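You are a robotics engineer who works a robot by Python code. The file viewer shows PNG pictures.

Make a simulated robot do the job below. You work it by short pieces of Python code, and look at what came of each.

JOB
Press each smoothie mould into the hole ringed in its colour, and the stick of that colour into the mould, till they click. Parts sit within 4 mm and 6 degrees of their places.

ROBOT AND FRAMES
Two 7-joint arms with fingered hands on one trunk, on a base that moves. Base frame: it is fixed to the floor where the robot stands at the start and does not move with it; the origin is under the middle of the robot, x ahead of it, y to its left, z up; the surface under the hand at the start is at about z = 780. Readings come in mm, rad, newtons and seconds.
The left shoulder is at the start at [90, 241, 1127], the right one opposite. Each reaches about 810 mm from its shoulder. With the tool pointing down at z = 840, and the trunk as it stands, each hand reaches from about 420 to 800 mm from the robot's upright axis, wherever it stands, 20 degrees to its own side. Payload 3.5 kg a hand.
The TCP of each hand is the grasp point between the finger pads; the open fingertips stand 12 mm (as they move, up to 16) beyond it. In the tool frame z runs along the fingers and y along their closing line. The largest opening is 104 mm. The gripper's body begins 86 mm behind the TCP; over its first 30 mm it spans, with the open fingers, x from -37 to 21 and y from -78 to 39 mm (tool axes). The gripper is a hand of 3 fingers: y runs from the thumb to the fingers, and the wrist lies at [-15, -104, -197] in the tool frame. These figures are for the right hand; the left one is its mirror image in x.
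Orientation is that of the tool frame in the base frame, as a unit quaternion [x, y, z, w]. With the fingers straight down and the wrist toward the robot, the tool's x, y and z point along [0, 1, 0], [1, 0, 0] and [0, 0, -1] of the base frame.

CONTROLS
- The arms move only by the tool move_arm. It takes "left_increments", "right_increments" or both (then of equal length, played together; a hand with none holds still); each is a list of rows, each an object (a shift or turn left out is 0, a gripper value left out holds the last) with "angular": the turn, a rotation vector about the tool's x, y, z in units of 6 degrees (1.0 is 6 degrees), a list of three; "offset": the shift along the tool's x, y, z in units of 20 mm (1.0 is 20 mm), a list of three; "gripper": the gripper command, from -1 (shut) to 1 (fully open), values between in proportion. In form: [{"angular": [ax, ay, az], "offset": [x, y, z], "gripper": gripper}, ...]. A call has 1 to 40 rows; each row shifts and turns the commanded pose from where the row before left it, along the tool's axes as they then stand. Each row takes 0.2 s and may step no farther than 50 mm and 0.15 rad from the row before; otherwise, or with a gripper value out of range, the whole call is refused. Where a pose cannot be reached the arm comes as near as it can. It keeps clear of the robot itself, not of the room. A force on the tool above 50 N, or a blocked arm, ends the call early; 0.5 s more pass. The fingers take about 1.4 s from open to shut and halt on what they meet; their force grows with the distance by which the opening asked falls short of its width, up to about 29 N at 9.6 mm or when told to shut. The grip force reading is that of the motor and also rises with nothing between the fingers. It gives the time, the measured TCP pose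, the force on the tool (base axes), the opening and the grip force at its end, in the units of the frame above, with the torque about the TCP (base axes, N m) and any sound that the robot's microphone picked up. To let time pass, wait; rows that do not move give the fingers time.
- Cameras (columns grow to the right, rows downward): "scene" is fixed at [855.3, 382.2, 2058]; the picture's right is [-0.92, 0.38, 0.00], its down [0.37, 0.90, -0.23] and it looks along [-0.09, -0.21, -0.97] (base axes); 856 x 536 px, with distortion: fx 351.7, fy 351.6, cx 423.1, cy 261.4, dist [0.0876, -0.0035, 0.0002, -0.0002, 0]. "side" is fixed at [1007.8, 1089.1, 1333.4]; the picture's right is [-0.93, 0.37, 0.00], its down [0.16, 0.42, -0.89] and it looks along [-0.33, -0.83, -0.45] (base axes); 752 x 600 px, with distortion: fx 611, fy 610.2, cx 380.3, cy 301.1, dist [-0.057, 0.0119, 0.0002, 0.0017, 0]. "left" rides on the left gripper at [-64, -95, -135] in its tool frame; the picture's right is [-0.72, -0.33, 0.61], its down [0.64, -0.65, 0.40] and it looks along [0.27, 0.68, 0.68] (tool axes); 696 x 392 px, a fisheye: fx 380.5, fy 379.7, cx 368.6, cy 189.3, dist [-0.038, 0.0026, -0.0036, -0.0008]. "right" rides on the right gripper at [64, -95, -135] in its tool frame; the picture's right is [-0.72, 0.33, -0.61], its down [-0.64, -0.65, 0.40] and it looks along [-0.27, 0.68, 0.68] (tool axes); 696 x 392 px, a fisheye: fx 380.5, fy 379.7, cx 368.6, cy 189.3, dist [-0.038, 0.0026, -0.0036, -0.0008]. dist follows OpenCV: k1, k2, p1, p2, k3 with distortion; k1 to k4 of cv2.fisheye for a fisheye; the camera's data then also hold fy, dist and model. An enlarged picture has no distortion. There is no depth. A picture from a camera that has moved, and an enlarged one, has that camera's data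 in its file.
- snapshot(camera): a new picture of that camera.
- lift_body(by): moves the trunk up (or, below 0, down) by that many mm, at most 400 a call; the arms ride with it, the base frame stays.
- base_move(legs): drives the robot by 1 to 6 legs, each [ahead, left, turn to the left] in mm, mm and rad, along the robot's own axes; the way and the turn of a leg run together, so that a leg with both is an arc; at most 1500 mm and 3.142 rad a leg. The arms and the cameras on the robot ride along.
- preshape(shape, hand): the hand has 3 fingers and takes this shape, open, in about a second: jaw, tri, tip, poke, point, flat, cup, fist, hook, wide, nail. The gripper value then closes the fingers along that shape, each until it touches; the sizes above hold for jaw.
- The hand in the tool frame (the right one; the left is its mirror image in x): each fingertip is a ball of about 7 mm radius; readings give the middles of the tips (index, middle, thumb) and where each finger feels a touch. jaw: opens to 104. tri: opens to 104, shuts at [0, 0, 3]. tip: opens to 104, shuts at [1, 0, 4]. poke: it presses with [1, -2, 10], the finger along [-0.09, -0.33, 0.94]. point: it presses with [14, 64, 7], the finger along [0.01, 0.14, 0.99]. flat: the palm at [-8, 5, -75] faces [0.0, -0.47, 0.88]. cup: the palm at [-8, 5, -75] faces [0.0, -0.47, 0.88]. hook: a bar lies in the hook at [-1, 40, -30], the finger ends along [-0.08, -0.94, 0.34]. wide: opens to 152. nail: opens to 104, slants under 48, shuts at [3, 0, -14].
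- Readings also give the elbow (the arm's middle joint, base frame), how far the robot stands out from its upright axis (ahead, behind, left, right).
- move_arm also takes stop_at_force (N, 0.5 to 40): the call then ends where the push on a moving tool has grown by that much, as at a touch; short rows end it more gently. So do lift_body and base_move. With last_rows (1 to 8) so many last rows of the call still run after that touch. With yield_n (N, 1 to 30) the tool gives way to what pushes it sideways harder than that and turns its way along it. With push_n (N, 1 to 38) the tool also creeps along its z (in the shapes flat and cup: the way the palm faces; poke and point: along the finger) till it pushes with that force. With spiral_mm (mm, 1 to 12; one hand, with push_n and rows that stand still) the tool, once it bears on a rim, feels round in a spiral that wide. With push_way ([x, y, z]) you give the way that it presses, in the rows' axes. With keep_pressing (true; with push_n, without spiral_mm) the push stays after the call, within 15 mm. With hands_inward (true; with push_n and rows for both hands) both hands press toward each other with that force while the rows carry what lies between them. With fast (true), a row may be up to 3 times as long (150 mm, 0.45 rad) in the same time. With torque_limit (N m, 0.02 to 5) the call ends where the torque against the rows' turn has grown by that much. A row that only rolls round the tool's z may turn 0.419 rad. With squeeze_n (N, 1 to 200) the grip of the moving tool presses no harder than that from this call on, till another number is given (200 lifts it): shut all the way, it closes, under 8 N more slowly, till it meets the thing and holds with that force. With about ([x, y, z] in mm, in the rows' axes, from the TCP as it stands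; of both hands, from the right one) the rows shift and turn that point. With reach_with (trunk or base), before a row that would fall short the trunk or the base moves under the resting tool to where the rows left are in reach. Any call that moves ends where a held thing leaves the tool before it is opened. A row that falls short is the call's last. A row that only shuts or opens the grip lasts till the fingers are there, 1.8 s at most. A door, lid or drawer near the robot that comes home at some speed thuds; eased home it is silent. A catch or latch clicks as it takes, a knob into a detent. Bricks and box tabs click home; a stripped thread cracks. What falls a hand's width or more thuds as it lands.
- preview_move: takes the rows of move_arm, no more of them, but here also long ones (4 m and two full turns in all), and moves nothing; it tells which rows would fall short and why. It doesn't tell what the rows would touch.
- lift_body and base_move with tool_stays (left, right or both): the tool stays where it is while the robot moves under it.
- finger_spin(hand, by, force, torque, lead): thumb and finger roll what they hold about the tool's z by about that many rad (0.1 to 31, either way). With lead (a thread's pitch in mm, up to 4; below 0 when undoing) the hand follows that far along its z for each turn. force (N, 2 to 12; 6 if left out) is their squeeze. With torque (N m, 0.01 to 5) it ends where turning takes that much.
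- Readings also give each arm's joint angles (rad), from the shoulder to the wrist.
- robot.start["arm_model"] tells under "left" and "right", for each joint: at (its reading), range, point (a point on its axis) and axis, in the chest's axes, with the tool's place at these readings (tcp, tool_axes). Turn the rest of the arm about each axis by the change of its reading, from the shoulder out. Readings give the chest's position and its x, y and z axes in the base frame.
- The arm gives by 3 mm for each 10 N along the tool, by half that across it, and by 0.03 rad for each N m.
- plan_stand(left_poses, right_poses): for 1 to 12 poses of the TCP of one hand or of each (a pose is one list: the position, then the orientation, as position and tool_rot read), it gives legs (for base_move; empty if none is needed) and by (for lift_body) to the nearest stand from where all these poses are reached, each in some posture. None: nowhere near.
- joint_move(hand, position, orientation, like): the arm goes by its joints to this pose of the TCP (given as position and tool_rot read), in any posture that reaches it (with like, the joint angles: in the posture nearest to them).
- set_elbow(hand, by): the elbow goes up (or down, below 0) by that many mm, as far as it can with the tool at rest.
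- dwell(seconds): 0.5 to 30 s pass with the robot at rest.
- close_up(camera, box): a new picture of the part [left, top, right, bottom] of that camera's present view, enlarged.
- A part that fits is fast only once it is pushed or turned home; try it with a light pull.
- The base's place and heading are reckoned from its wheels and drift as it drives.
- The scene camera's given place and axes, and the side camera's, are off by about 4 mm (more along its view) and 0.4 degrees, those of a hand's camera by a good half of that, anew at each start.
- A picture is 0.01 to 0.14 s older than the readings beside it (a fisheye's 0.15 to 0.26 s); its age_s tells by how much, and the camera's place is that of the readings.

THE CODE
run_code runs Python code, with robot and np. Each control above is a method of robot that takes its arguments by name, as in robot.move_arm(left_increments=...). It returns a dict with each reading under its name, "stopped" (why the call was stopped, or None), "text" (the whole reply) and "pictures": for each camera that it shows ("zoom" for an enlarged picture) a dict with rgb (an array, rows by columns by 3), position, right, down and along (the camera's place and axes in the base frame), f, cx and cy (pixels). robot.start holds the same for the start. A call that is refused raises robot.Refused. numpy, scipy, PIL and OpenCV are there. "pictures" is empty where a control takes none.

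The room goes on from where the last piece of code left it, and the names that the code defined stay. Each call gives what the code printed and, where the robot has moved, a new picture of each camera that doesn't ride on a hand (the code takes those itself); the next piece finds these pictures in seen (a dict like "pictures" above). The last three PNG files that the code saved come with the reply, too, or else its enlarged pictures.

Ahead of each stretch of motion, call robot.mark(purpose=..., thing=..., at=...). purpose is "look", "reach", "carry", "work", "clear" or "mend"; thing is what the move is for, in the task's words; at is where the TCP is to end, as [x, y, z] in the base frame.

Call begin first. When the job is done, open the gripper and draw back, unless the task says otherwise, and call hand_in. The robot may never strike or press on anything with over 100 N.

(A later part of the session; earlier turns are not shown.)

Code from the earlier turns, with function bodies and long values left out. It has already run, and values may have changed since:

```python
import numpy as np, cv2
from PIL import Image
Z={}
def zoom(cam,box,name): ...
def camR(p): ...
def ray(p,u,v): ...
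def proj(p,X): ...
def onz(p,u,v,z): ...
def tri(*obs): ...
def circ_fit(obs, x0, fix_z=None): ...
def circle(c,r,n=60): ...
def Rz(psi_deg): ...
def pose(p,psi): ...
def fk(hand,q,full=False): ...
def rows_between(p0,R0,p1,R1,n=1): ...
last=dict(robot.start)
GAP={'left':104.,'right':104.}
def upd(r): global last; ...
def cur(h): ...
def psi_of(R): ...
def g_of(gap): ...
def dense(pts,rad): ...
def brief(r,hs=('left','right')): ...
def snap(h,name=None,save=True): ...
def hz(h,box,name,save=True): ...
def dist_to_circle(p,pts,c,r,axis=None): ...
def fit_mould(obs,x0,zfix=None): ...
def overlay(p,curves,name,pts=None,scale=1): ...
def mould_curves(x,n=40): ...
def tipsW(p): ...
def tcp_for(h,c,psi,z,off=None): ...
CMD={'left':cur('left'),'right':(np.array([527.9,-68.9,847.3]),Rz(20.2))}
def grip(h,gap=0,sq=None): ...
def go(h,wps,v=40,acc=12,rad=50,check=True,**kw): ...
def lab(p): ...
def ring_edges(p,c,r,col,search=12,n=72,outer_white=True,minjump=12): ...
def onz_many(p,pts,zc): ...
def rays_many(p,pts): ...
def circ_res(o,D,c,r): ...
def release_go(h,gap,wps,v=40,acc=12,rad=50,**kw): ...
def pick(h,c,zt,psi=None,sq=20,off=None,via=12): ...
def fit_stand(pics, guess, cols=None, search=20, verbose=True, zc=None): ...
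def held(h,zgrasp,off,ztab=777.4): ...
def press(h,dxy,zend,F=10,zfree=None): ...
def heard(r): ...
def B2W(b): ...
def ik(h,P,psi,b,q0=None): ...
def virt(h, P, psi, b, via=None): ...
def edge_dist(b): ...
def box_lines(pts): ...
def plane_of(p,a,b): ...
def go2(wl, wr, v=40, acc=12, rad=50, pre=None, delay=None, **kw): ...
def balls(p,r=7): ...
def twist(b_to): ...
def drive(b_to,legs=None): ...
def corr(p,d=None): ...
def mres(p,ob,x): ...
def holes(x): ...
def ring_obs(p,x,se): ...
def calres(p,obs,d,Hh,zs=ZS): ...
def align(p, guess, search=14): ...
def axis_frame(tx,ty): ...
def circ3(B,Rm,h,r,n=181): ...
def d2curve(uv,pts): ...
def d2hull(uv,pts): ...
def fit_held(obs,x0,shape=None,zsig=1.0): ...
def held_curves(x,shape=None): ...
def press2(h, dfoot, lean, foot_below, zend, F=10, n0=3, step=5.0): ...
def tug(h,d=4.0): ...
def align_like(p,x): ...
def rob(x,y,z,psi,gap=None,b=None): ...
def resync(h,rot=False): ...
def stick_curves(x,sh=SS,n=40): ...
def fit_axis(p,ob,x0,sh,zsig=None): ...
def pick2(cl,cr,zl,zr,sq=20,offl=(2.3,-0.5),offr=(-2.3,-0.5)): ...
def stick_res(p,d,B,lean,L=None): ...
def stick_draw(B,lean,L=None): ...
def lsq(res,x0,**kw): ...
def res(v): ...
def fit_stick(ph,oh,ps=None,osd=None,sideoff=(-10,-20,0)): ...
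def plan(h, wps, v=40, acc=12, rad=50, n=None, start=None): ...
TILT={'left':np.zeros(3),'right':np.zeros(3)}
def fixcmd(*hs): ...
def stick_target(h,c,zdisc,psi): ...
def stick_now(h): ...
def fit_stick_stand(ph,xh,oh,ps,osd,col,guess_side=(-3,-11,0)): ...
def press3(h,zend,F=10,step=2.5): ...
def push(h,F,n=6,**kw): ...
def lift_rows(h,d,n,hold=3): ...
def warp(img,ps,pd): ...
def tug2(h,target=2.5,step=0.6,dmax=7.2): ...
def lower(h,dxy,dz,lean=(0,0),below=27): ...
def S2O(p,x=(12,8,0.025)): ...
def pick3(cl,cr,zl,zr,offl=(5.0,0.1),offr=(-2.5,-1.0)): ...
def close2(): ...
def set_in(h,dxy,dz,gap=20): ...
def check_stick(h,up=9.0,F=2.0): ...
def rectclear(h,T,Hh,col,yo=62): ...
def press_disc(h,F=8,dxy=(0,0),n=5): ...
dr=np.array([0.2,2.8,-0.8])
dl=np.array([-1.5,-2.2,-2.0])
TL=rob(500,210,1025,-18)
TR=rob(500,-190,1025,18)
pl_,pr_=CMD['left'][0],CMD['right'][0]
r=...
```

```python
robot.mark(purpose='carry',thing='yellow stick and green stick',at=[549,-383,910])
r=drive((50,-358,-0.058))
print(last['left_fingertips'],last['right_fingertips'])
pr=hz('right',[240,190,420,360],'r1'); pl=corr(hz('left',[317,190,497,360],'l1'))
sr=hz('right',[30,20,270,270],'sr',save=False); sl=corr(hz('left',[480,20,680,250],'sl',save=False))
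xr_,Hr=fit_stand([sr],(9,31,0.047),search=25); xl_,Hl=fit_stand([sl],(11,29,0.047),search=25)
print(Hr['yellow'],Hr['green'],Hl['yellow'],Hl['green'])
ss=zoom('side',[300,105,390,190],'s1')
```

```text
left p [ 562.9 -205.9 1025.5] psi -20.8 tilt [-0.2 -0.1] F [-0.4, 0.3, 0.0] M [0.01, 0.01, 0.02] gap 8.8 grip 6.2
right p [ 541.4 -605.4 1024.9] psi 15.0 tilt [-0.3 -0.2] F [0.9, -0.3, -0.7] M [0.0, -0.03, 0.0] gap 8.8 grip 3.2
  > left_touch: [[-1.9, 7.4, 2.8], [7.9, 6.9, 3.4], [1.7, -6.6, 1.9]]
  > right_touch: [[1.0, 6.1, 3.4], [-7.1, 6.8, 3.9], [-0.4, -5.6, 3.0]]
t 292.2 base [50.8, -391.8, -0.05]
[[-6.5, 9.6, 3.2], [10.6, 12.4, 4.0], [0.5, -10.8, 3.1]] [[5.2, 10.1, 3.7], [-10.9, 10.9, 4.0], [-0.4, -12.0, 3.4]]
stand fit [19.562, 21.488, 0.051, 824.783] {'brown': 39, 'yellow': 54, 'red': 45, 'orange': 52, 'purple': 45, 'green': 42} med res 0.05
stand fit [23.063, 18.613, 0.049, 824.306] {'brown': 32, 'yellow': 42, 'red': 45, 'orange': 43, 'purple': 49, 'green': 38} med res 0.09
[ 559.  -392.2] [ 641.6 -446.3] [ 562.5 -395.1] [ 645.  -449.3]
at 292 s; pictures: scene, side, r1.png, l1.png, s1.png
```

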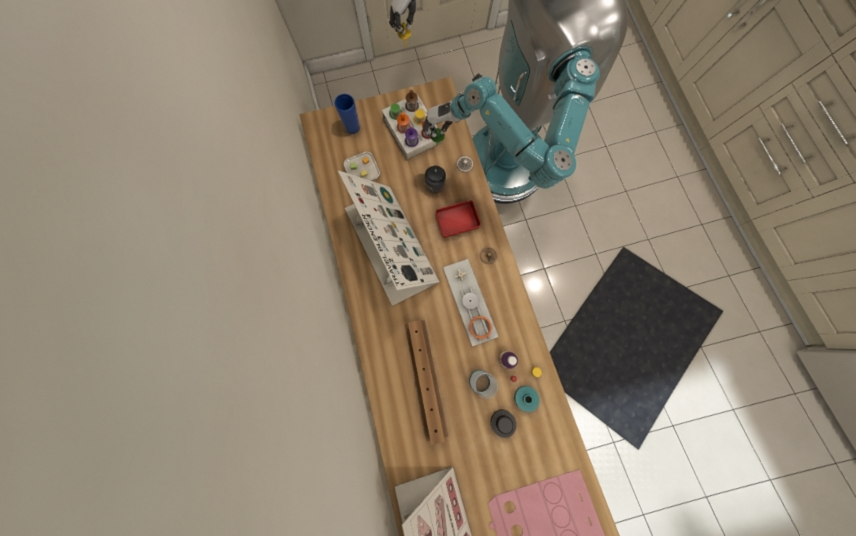

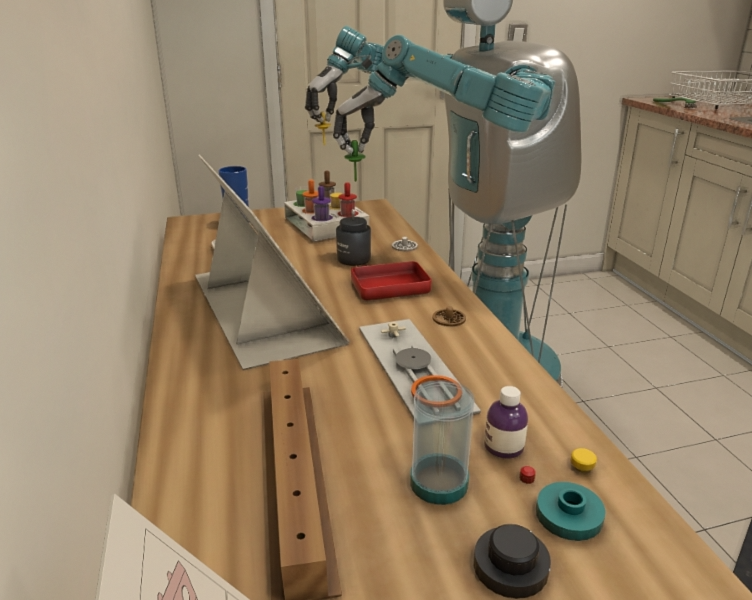

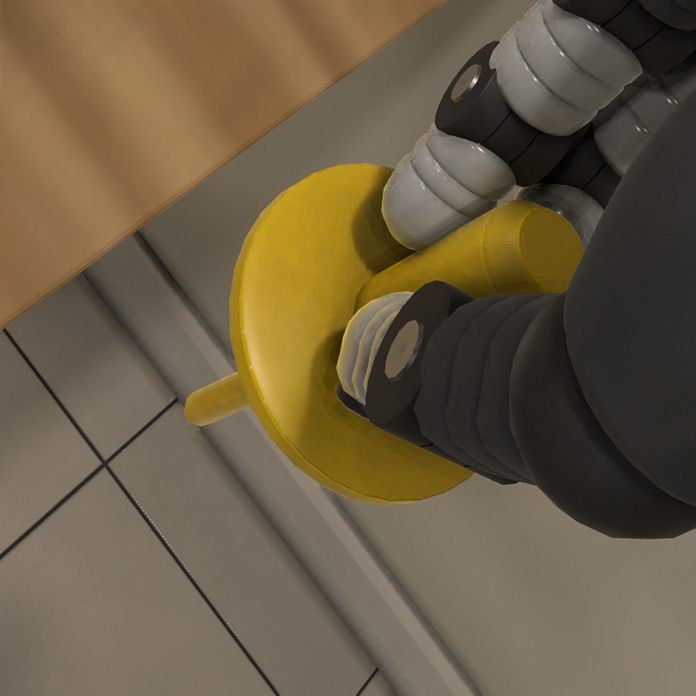

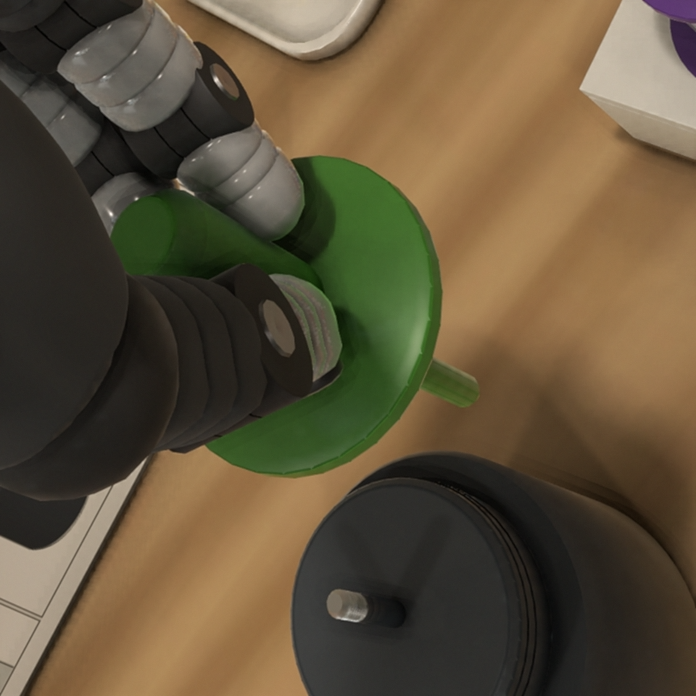

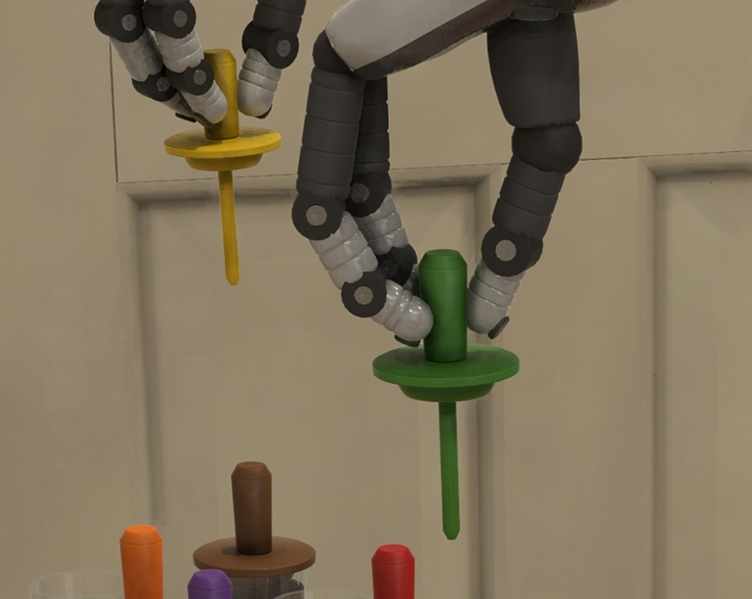

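```python
ohr={'disc':[(350,164),(300,181),(258,221),(472,478),(440,495)],'low':[(230,305),(243,380),(286,452),(340,491),(392,503)],'tip':(195,412),'topc':(551,241)}
osr={'disc':[(164,143),(281,136),(257,127),(186,131)],'low':[(222,158),(188,157),(257,153)],'tip':(233,279),'topc':(218,52),'rod':[(225,176),(229,230)]}
vr=fit_stick(pr,ohr,ss,osr,sideoff=(-33,-33,-1))
ohl={'disc':[(320,156),(375,172),(415,213),(240,468),(210,449)],'low':[(441,290),(432,360),(387,430),(337,467),(287,478)],'tip':(469,391),'topc':(143,236)}
osl={'disc':[(373,369),(519,361),(485,346),(405,349)],'low':[(446,388),(406,386),(486,382)],'tip':(452,532),'topc':(442,254),'rod':[(447.5,408),(450,470)]}
vl=fit_stick(pl,ohl,ss,osl,sideoff=(-15,-33,-1))
T=stick_target('right',(559.5,-392.0),893,26); print(T, np.degrees(TILT['right']))
robot.mark(purpose='carry',thing='yellow stick',at=[T[0],T[1],891])
r=go('right',[(T[0],T[1],1008,26),T],v=35,acc=9,rad=35); fixcmd('right'); print(heard(r))
pr=hz('right',[240,190,420,360],'r1'); sr=hz('right',[150,120,440,390],'sr',save=False)
xr_,Hr=fit_stand([sr],(20,21,0.05),search=16,zc=0.05); print(Hr['yellow'],stick_now('right'),last['right_fingertips'])
overlay(sr,[circle((*Hr[c],xr_[3]),27.8) for c in Hr],'o2')
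ss=zoom('side',[285,155,375,240],'s1')
```

```text
right disc [ 541.  -606.  1006.2] lean [2.2 0.7] in tool [-0.5 -0.4 18.7] [0. 2.] max res 1.6 mean 0.35
left disc [ 565.9 -200.5 1006.4] lean [ 0.8 -0.7] in tool [ 6.2  0.9 19.1] [-0.6  0.9] max res 0.7 mean 0.18
(559.1230532557174, -391.67011165348316, 911.6664462461466, 26) [-2.  0.  0.]
right p [ 560.9 -391.3  911.9] psi 25.8 tilt [1.2 0.7] F [0.3, -0.2, -0.1] M [0.03, -0.02, -0.01] gap 8.8 grip 3.4
  > left_touch: [[-2.3, 7.1, 3.1], [7.7, 7.9, 4.3], [2.3, -5.2, 2.8]]
  > right_touch: [[0.0, 5.4, 3.0], [-7.7, 7.3, 3.8], [-0.8, -6.4, 2.9]]
  > right joints allow a turn about the tool's z of: [2.443, -2.443]
t 295.3 base [50.7, -392.1, -0.05]
[]
stand fit [20.507, 18.403, 0.051, 827.565] {'brown': 48, 'yellow': 49, 'red': 47, 'orange': 18, 'purple': 27, 'green': 13} med res 0.06
[ 560.  -395.3] (array([ 561.1, -391.7,  893.2]), array([0.5, 0.2])) [[5.2, 10.1, 3.7], [-10.9, 10.9, 4.0], [-0.4, -12.0, 3.4]]
at 295 s; pictures: scene, side, r1.png, o2.png, s1.png
```

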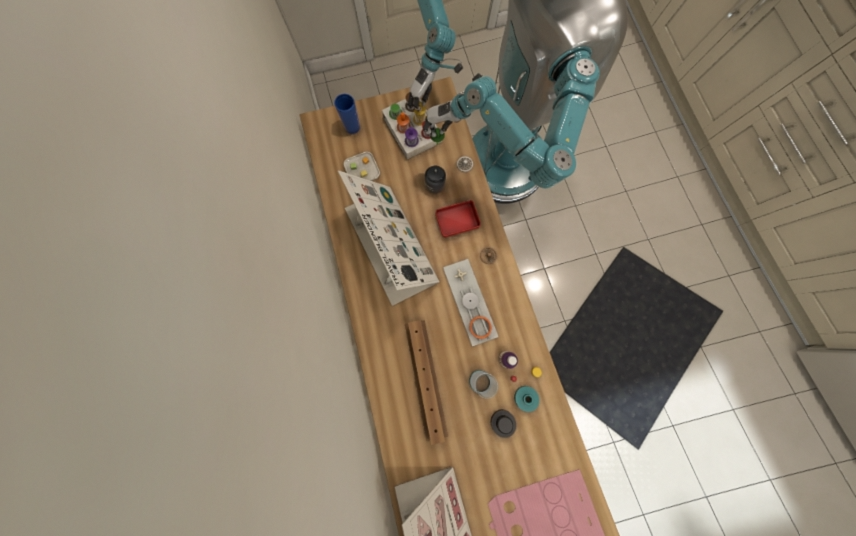

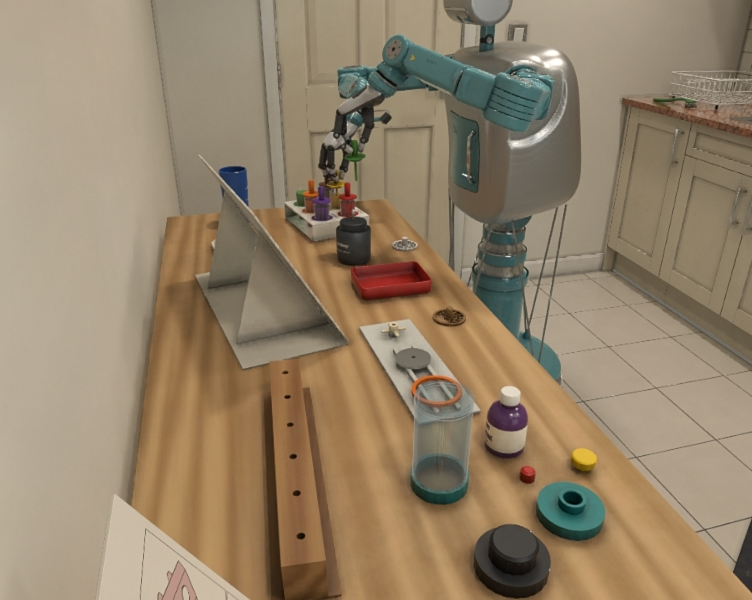

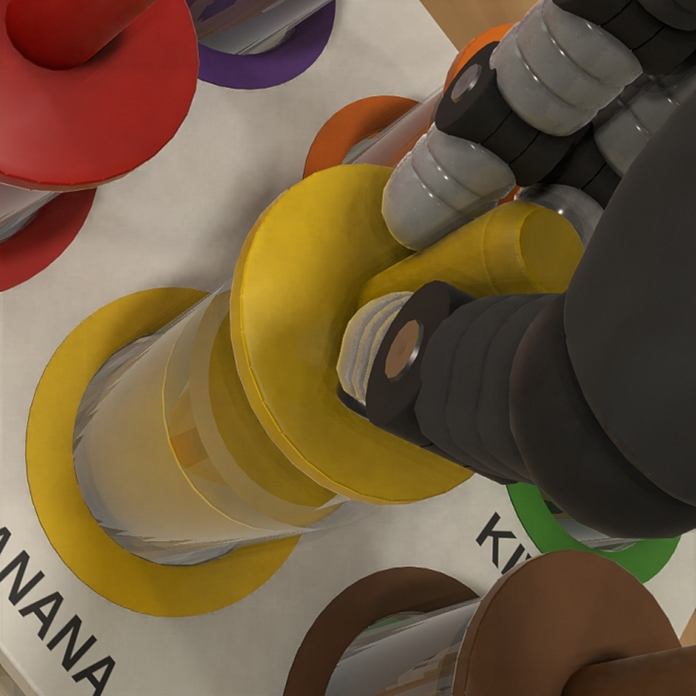

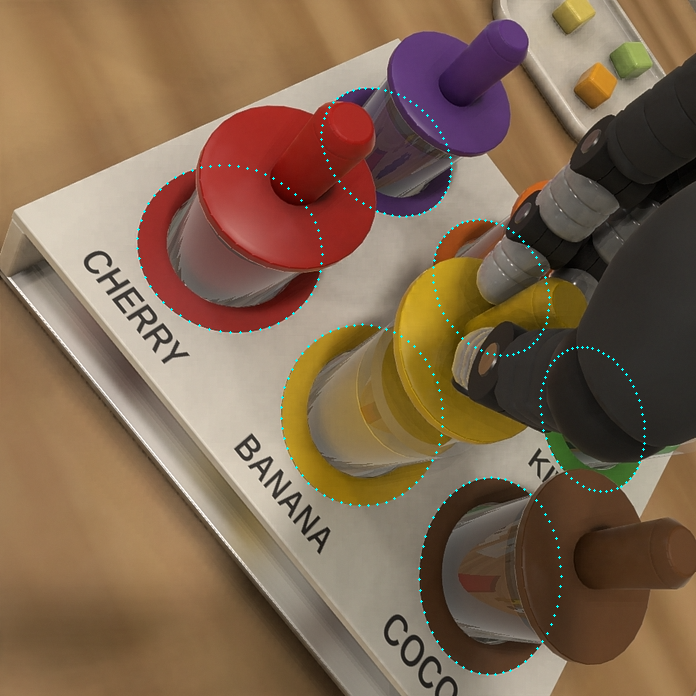

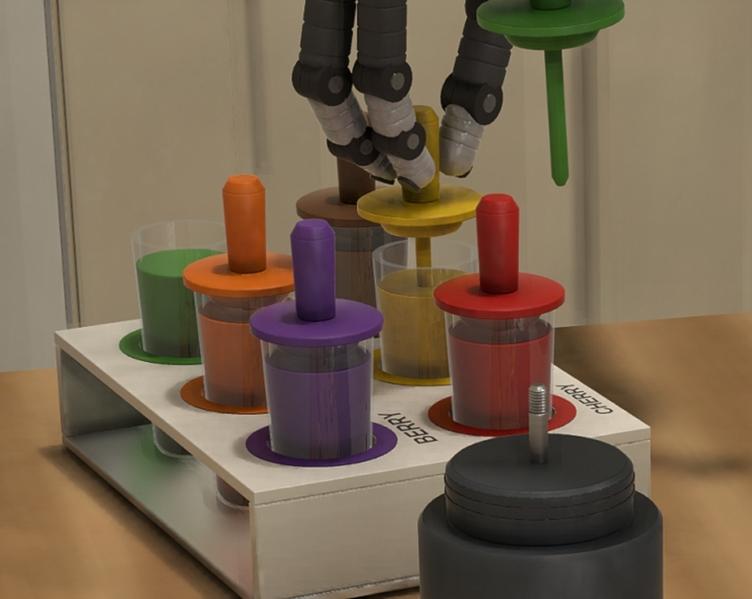

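```python
ohr={'disc':[(350,164),(300,181),(258,221),(472,478),(440,495)],'low':[(230,305),(243,380),(286,452),(340,492),(392,504)],'topc':(551,241)}
osr={'disc':[(357,204),(455,186),(385,188)],'low':[(421,227),(388,224),(455,222)],'topc':(421,109),'rod':[(423,240),(425,290)]}
v=fit_stick_stand(pr,xr_,ohr,ss,osr,'yellow',guess_side=(-3.5,-12.4,-0.008))
```

```text
side align [ -3.9 -13.7  -0.  823.9] | disc off the axis [2.1 3.2] z 891.9 lean [0.7 0.5] res max 2.1 mean 0.36
at 295 s; pictures: o1.png, o2.png
```

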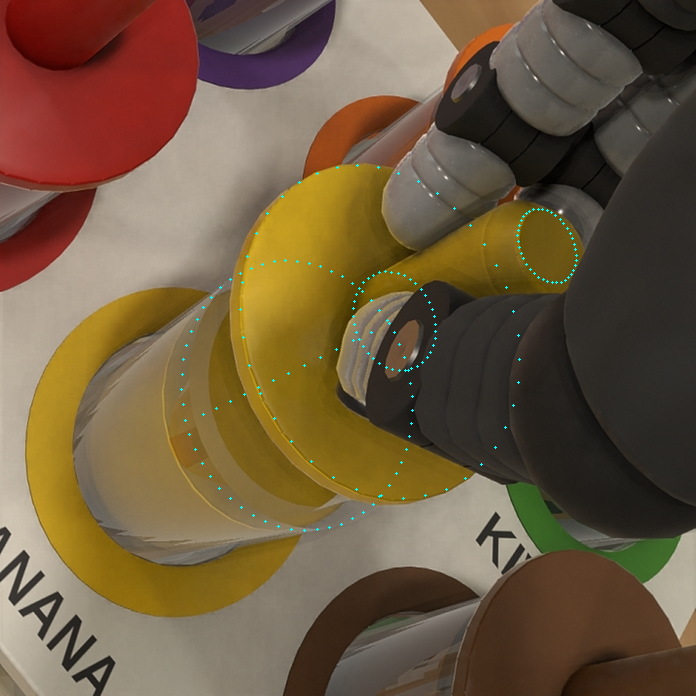

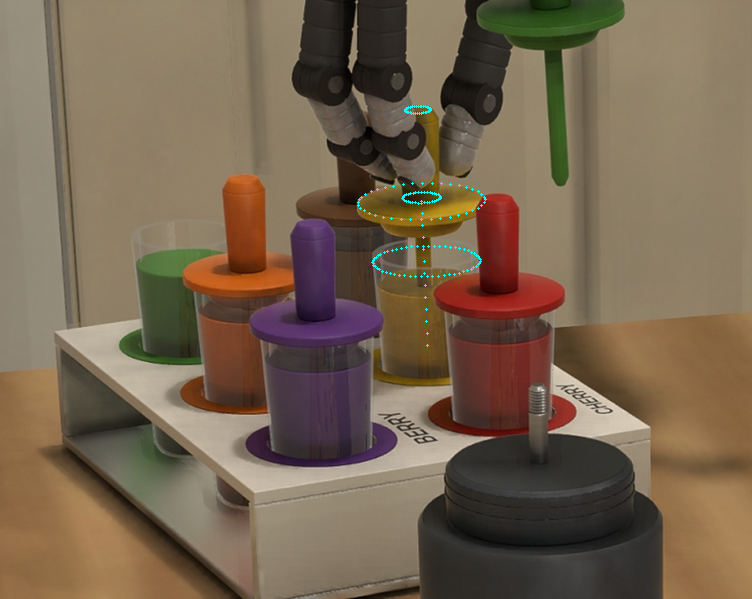

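```python
r=set_in('right',(-1.9,-3.3),16.8)
pr=hz('right',[240,190,420,360],'r1'); ss=zoom('side',[305,163,365,223],'s1')
```

```text
right p [ 557.9 -394.9  894.3] psi 25.8 tilt [1.3 0.8] F [0.0, 0.9, 0.7] M [0.01, -0.01, 0.02] gap 8.3 grip 2.8
  > left_touch: [[-0.8, 7.5, 2.5], [7.9, 6.6, 4.0], [1.8, -4.8, 3.2]]
  > right_touch: [[1.7, 5.8, 3.2], [-7.4, 7.2, 4.1], [-1.7, -5.6, 2.7]]
  > right joints allow a turn about the tool's z of: [2.443, -2.618]
t 296.6 base [50.7, -392.1, -0.05]
right p [ 557.9 -395.2  894.3] psi 25.8 tilt [1.4 0.7] F [-0.5, -1.1, 0.1] M [0.02, 0.0, 0.04] gap 19.5 grip 0.1
  > left_mean force: [-0.06, -0.02, 0.28]
  > left_touch: [[-2.2, 6.8, 2.9], [7.9, 8.3, 2.5], [2.0, -4.9, 2.5]]
  > right_mean force: [-0.06, 0.04, 0.34]
  > right joints allow a turn about the tool's z of: [2.443, -2.618]
t 297.8 base [50.7, -392.1, -0.05]
[[5.9, 17.1, 4.6], [-10.7, 16.9, 4.8], [0.2, -16.8, 3.4]]
at 298 s; pictures: scene, side, r1.png, s1.png
```

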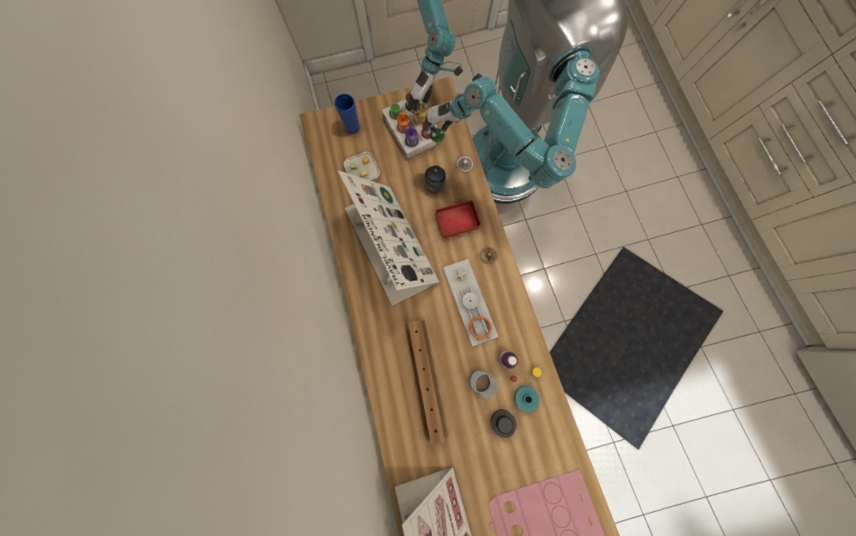

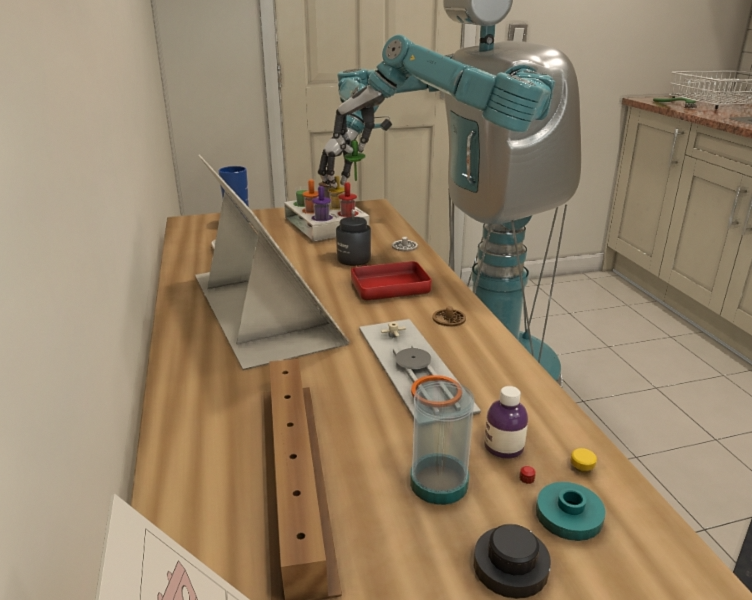

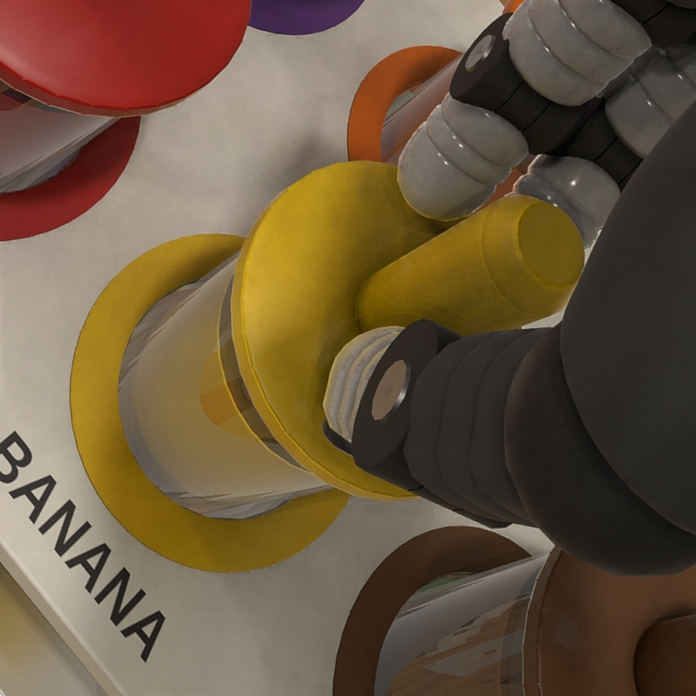

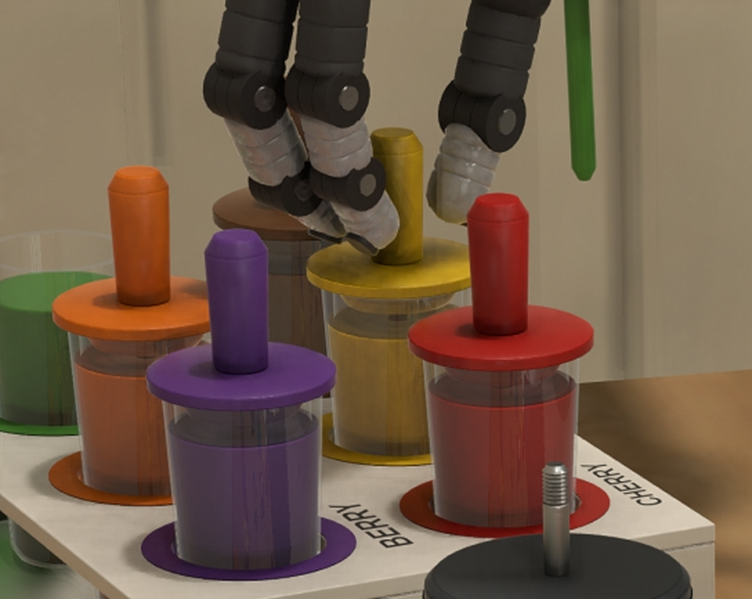

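```python
robot.mark(purpose='work',thing='yellow stick',at=[558.9,-395.2,887])
r=press_disc('right',dxy=(1.0,0),n=6)
pr=hz('right',[240,190,420,360],'r1'); ss=zoom('side',[305,163,365,223],'s2'); pl=corr(hz('left',[317,190,497,360],'l1'))
```

```text
right p [ 559.1 -393.4  888. ] psi 25.7 tilt [0. 0.] F [-0.5, 0.7, 8.9] M [-0.06, 0.12, 0.0] gap 20.1 grip 0.0
  > left_mean force: [0.14, -0.08, 0.02]
  > left_touch: [[-1.7, 7.0, 2.9], [7.8, 7.9, 2.3], [2.2, -4.7, 1.6]]
  > right_mean force: [-0.22, -0.21, 6.33]
  > right_touch: [[9.8, 16.8, 12.4], [-9.6, 14.8, 12.1], [4.1, -21.1, 12.0]]
  > right joints allow a turn about the tool's z of: [2.269, -2.269]
  > heard: snap, pop
t 299.8 base [50.7, -392.1, -0.05]
[[5.7, 15.8, 4.0], [-10.7, 16.9, 4.8], [0.4, -18.4, 2.3]]
at 300 s; pictures: scene, side, r1.png, s2.png, l1.png
```

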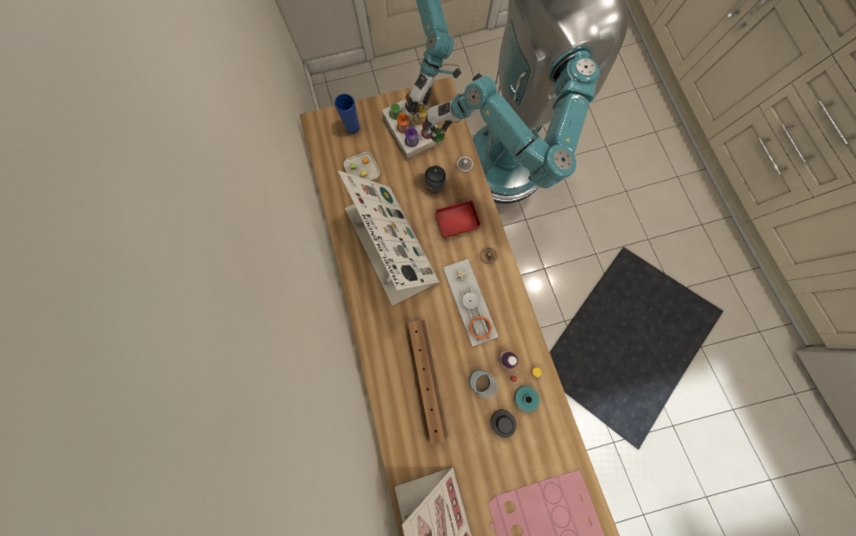

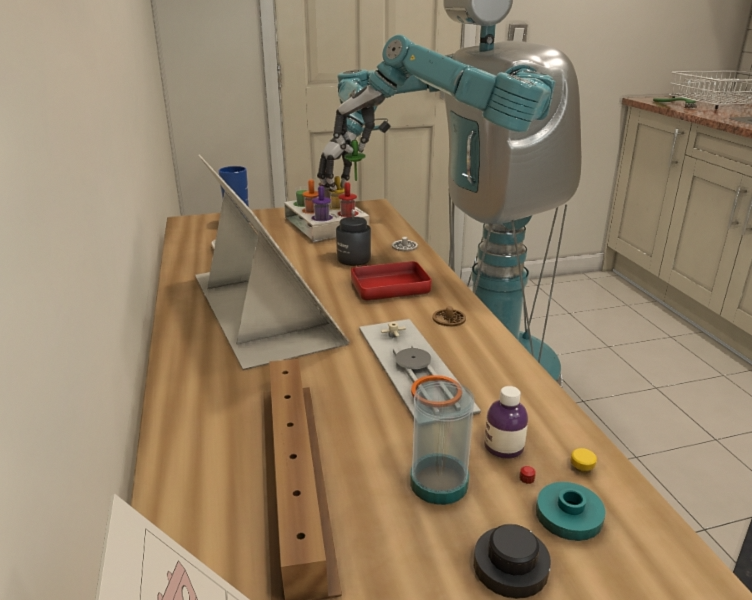

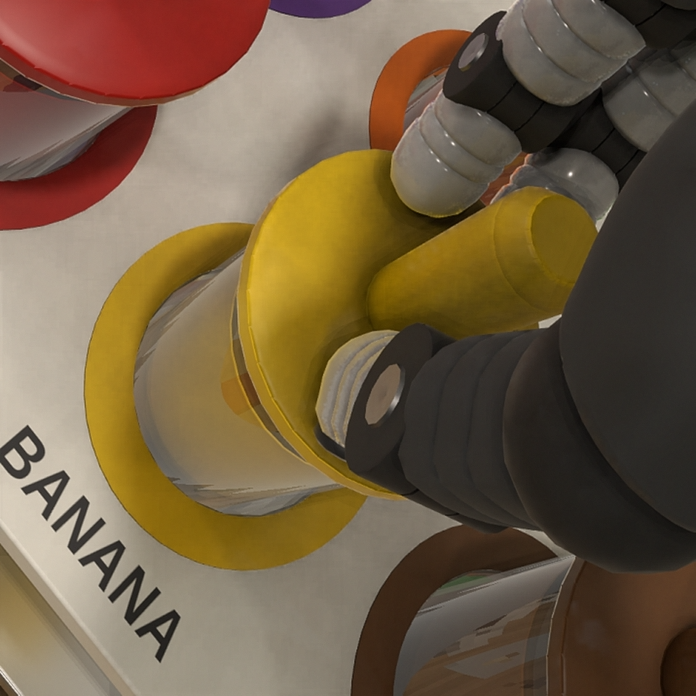

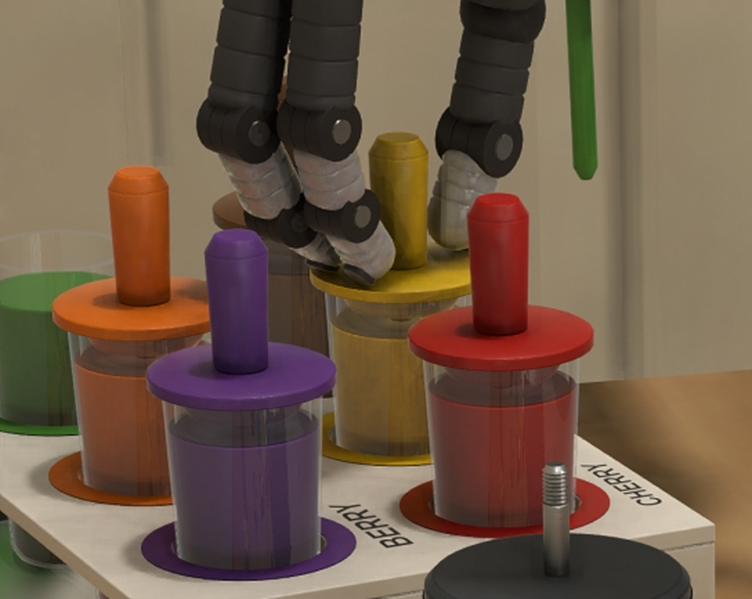

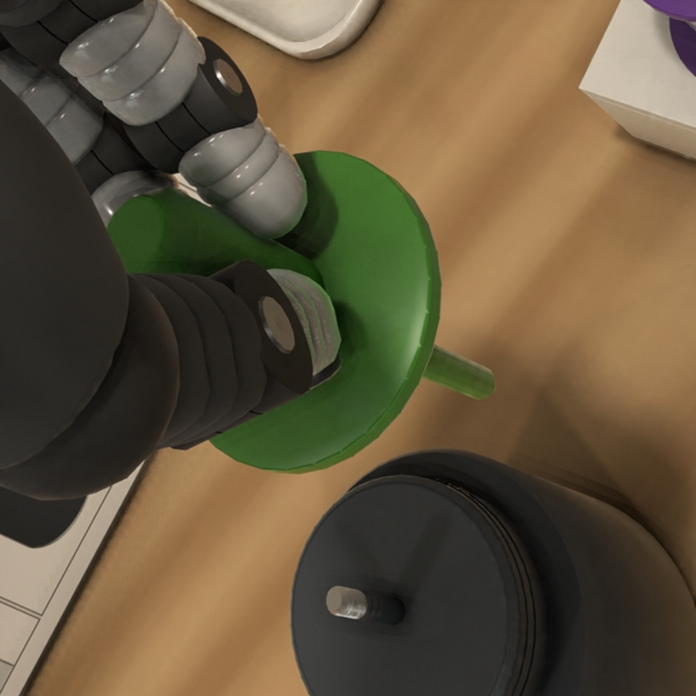

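```python
robot.mark(purpose='mend',thing='banana mould',at=[560,-395,852.5])
R=CMD['right'][1]
r=upd(robot.move_arm(right_increments=[{'offset':[0,0,-5/20]},{'offset':[0,0,-4/20],'gripper':g_of(34)}])); GAP['right']=34; brief(r,('right',))
ss=zoom('side',[305,163,365,223],'s3'); sr=hz('right',[150,120,440,390],'sr',save=False)
xr_,Hr=fit_stand([sr],(20,19,0.05),search=12,zc=0.05); print(Hr)
overlay(sr,[circle((*Hr[c],xr_[3]),27.8) for c in Hr]+[circle((*Hr[c],xr_[3]+46.1),23.9) for c in ('yellow','red','brown')],'o2')
for ps_ in (40,44,48,52,56):
    g=tcp_for('right',Hr['yellow'],ps_,852.5,(-2.2,-1.3)); print(np.round(g,1),rectclear('right',g,Hr,'yellow'),ik('right',g[:3],ps_,last['robot x, y, heading'])[0])
```

```text
right p [ 559.6 -395.7  892.4] psi 25.7 tilt [-0.  -0.2] F [-0.5, 0.1, 0.2] M [0.01, 0.05, -0.02] gap 31.8 grip 0.0
  > left_touch: [[-2.2, 7.1, 3.1], [7.9, 8.5, 2.4], [2.3, -5.2, 2.4]]
  > right joints allow a turn about the tool's z of: [2.269, -2.269]
t 300.7 base [50.7, -392.1, -0.05]
stand fit [19.893, 18.966, 0.051, 829.828] {'brown': 36, 'yellow': 44, 'red': 47, 'orange': 17, 'purple': 19} med res 0.06
{'brown': array([ 570.2, -460.6]), 'yellow': array([ 559.3, -394.8]), 'red': array([ 548.7, -329. ]), 'orange': array([ 631.1, -383.1]), 'purple': array([ 620.4, -317.3]), 'green': array([ 641.9, -448.8])}
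[ 558.9 -392.3  852.5   40. ] {'brown': (53.0, 24.7), 'red': (17.1, 51.2), 'orange': (-3.5, 69.7), 'purple': (9.6, 99.6), 'green': (53.8, 78.0)} 0.0
[ 558.8 -392.3  852.5   44. ] {'brown': (55.1, 22.2), 'red': (14.6, 53.0), 'orange': (0.8, 68.5), 'purple': (10.5, 100.5), 'green': (56.1, 76.1)} 0.0
[ 558.6 -392.3  852.5   48. ] {'brown': (57.2, 19.4), 'red': (11.8, 54.7), 'orange': (4.8, 67.3), 'purple': (11.2, 101.2), 'green': (58.4, 74.2)} 0.0
[ 558.4 -392.4  852.5   52. ] {'brown': (59.1, 16.4), 'red': (8.8, 56.4), 'orange': (8.7, 65.9), 'purple': (11.5, 101.5), 'green': (60.8, 72.2)} 0.0
[ 558.2 -392.5  852.5   56. ] {'brown': (61.0, 13.1), 'red': (5.5, 58.0), 'orange': (12.3, 64.5), 'purple': (11.2, 101.2), 'green': (63.3, 70.3)} 0.0
at 301 s; pictures: scene, side, s3.png, o2.png
```

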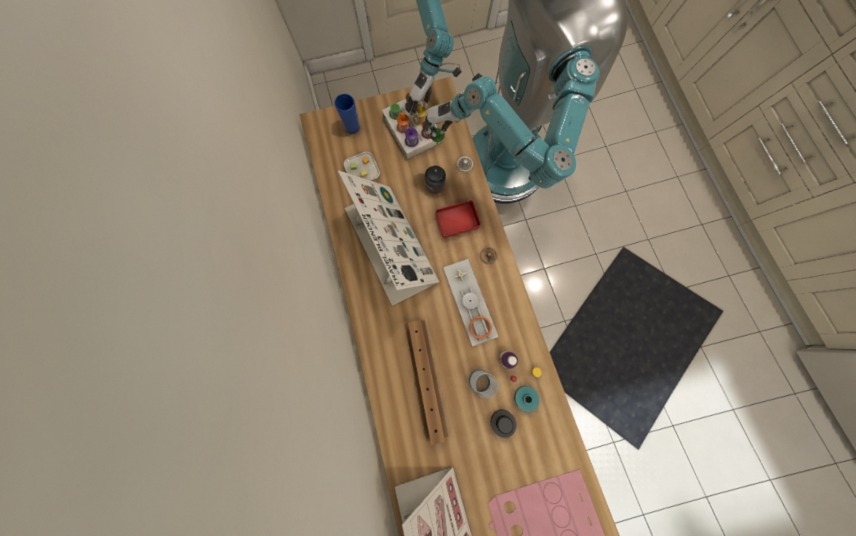

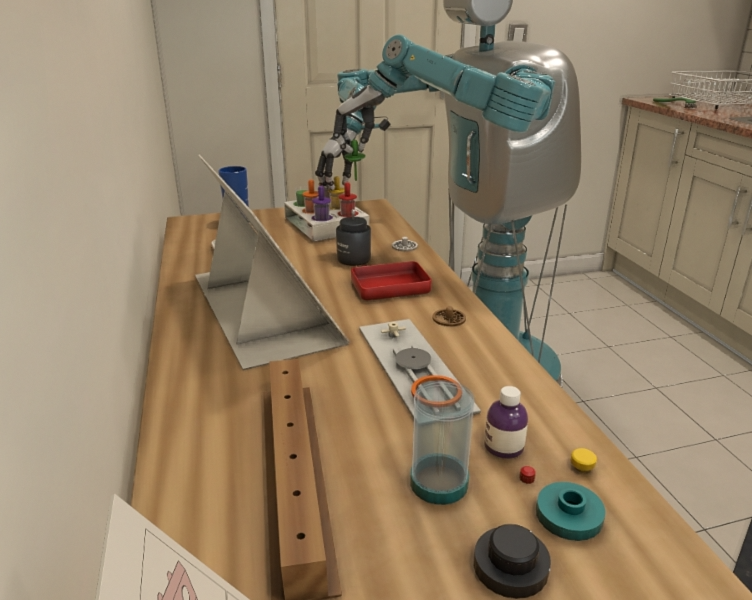

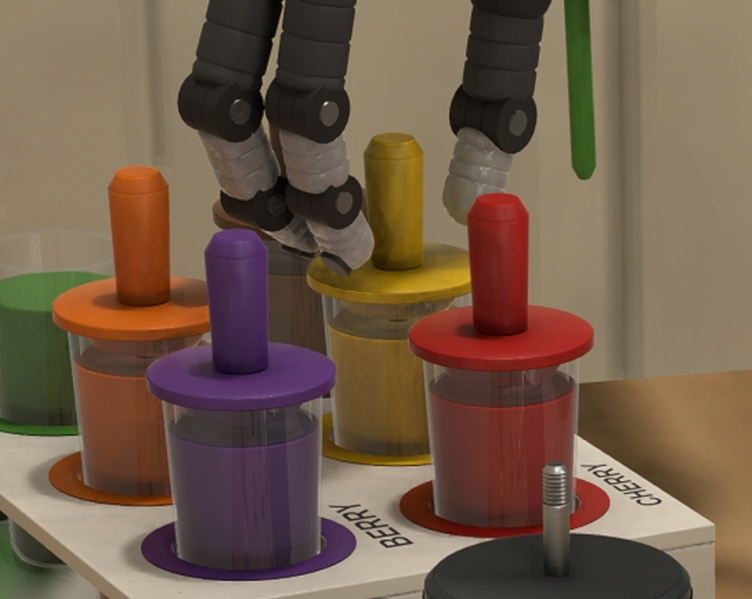

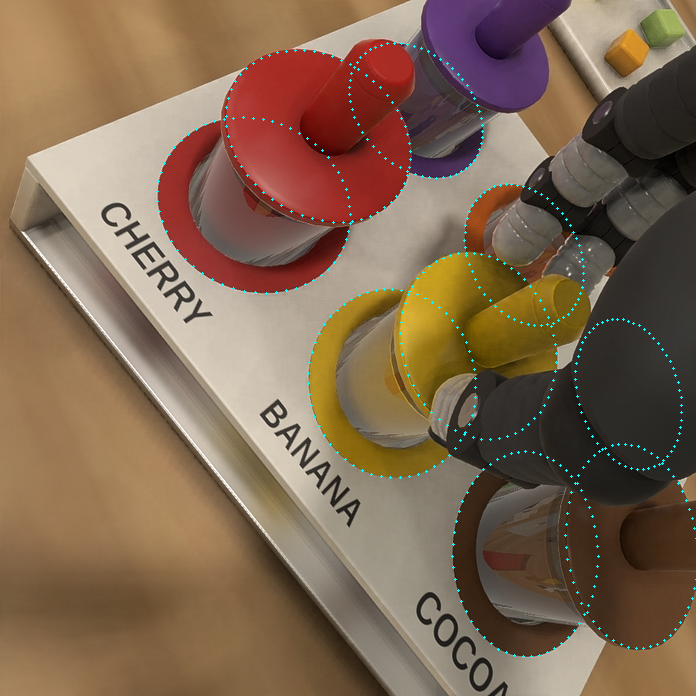

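```python
A=[Z[n]['rgb'].astype(float) for n in ('s1','s2','s3')]
crop=lambda a:cv2.resize(a[230:480,290:440].astype(np.uint8),None,fx=3,fy=3,interpolation=cv2.INTER_CUBIC)
Image.fromarray(np.hstack([crop(a) for a in A])).save('cmp.png')
def edge(a,u0,u1,v0,v1,ch=None,axis=0):
    g=a[v0:v1,u0:u1]; g=g.mean(2) if ch is None else g[...,ch]
    pr_=g.mean(1-axis); d_=np.abs(np.gradient(pr_)); k_=d_.argmax(); w=d_[max(k_-2,0):k_+3]; return round((v0 if axis==0 else u0)+max(k_-2,0)+float((w*np.arange(len(w))).sum()/w.sum()),2)
for a,n in zip(A,('before','loaded','unloaded')):
    print(n,'liquid edge',edge(a,365,395,328,346),'disc low edge',edge(a,370,400,295,309,ch=0),'liquid left wall',edge(a,322,338,345,385,ch=2,axis=1),'handle top',edge(a,388,404,120,140,ch=2),'red liquid',edge(a,485,515,398,416))
```

```text
before liquid edge 338.89 disc low edge 297.34 liquid left wall 336.16 handle top 127.08 red liquid 407.24
loaded liquid edge 338.11 disc low edge 301.94 liquid left wall 336.11 handle top 131.8 red liquid 407.23
unloaded liquid edge 339.14 disc low edge 303.09 liquid left wall 336.17 handle top 132.33 red liquid 407.21
at 301 s; pictures: cmp.png
```

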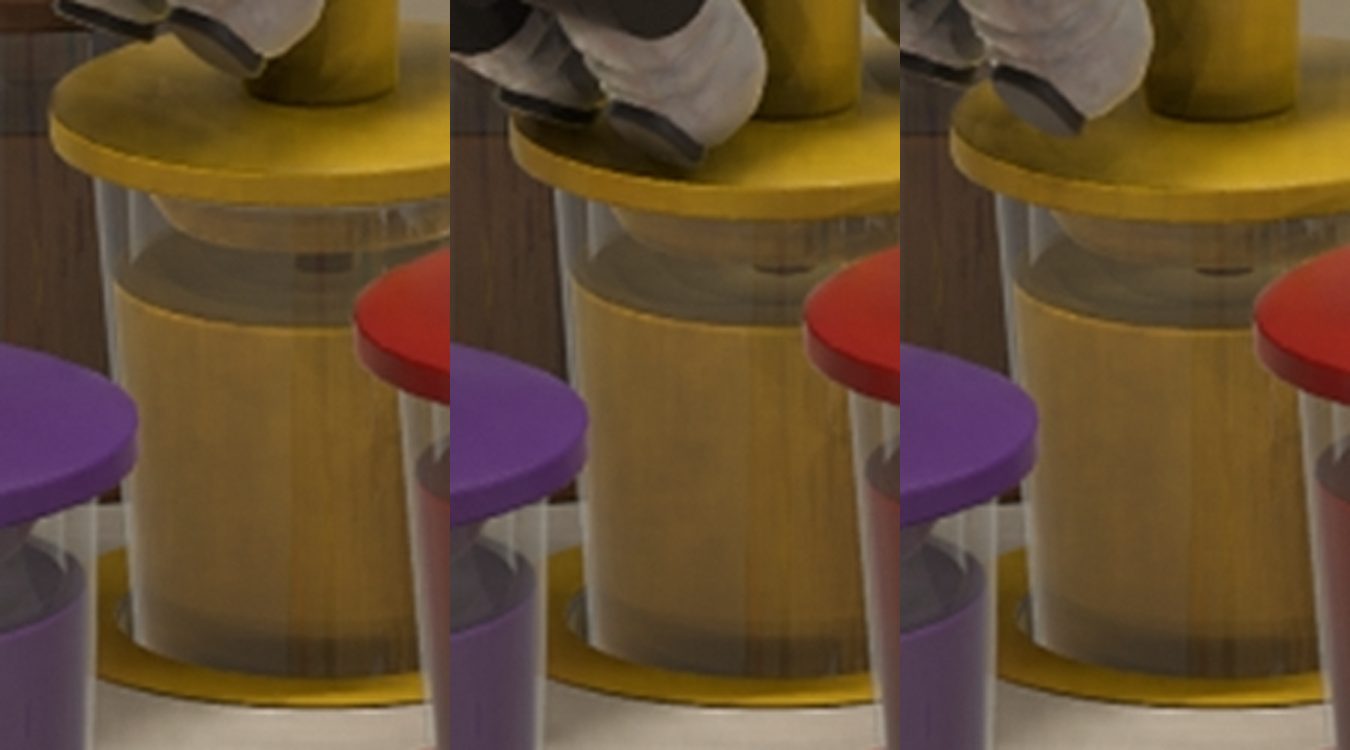

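```python
g=tcp_for('right',Hr['yellow'],52,852.5,(-2.2,-1.3)); print(g)
resync('right',True); p0=cur('right')[0]
r=go('right',[(p0[0],p0[1]+1,892.5,44,40),(g[0],g[1],892,52,60)],v=18,acc=7,rad=1); fixcmd('right')
err=Rz(52).T@(cur('right')[0]-np.array([g[0],g[1],892])); print('err',err)
if not heard(r) and last['right_finger_gap']>57:
    resync('right')
    r=go('right',[(*g,60)],v=18,acc=7); fixcmd('right')
    err=Rz(52).T@(cur('right')[0]-np.array(g[:3])); print('err',err)
ss=zoom('side',[305,163,365,223],'s4'); pr=hz('right',[240,190,420,360],'r1')
```

```text
(558.4110083547341, -392.3949922194368, 852.5, 52)
right p [ 556.9 -391.3  890.4] psi 52.1 tilt [ 0.1 -0. ] F [-0.2, 0.4, 0.1] M [0.01, 0.0, -0.01] gap 60.1 grip 0.0
  > left_touch: [[-2.3, 7.3, 2.1], [8.1, 7.2, 2.6], [1.9, -5.1, 2.4]]
  > right joints allow a turn about the tool's z of: [2.793, -1.92]
t 302.6 base [50.7, -392.1, -0.05]
err [ 1.9 -0.1  1.6]
right p [ 559.1 -391.8  854. ] psi 52.1 tilt [ 0.1 -0. ] F [0.2, 0.3, 0.8] M [-0.01, 0.01, 0.02] gap 60.1 grip 0.1
  > left_touch: [[-2.0, 6.6, 2.8], [8.1, 8.0, 2.8], [2.1, -5.2, 1.6]]
  > right joints allow a turn about the tool's z of: [2.793, -1.745]
t 303.9 base [50.7, -392.1, -0.05]
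err [-0.2  0.9 -1.5]
at 304 s; pictures: scene, side, s4.png, r1.png
```

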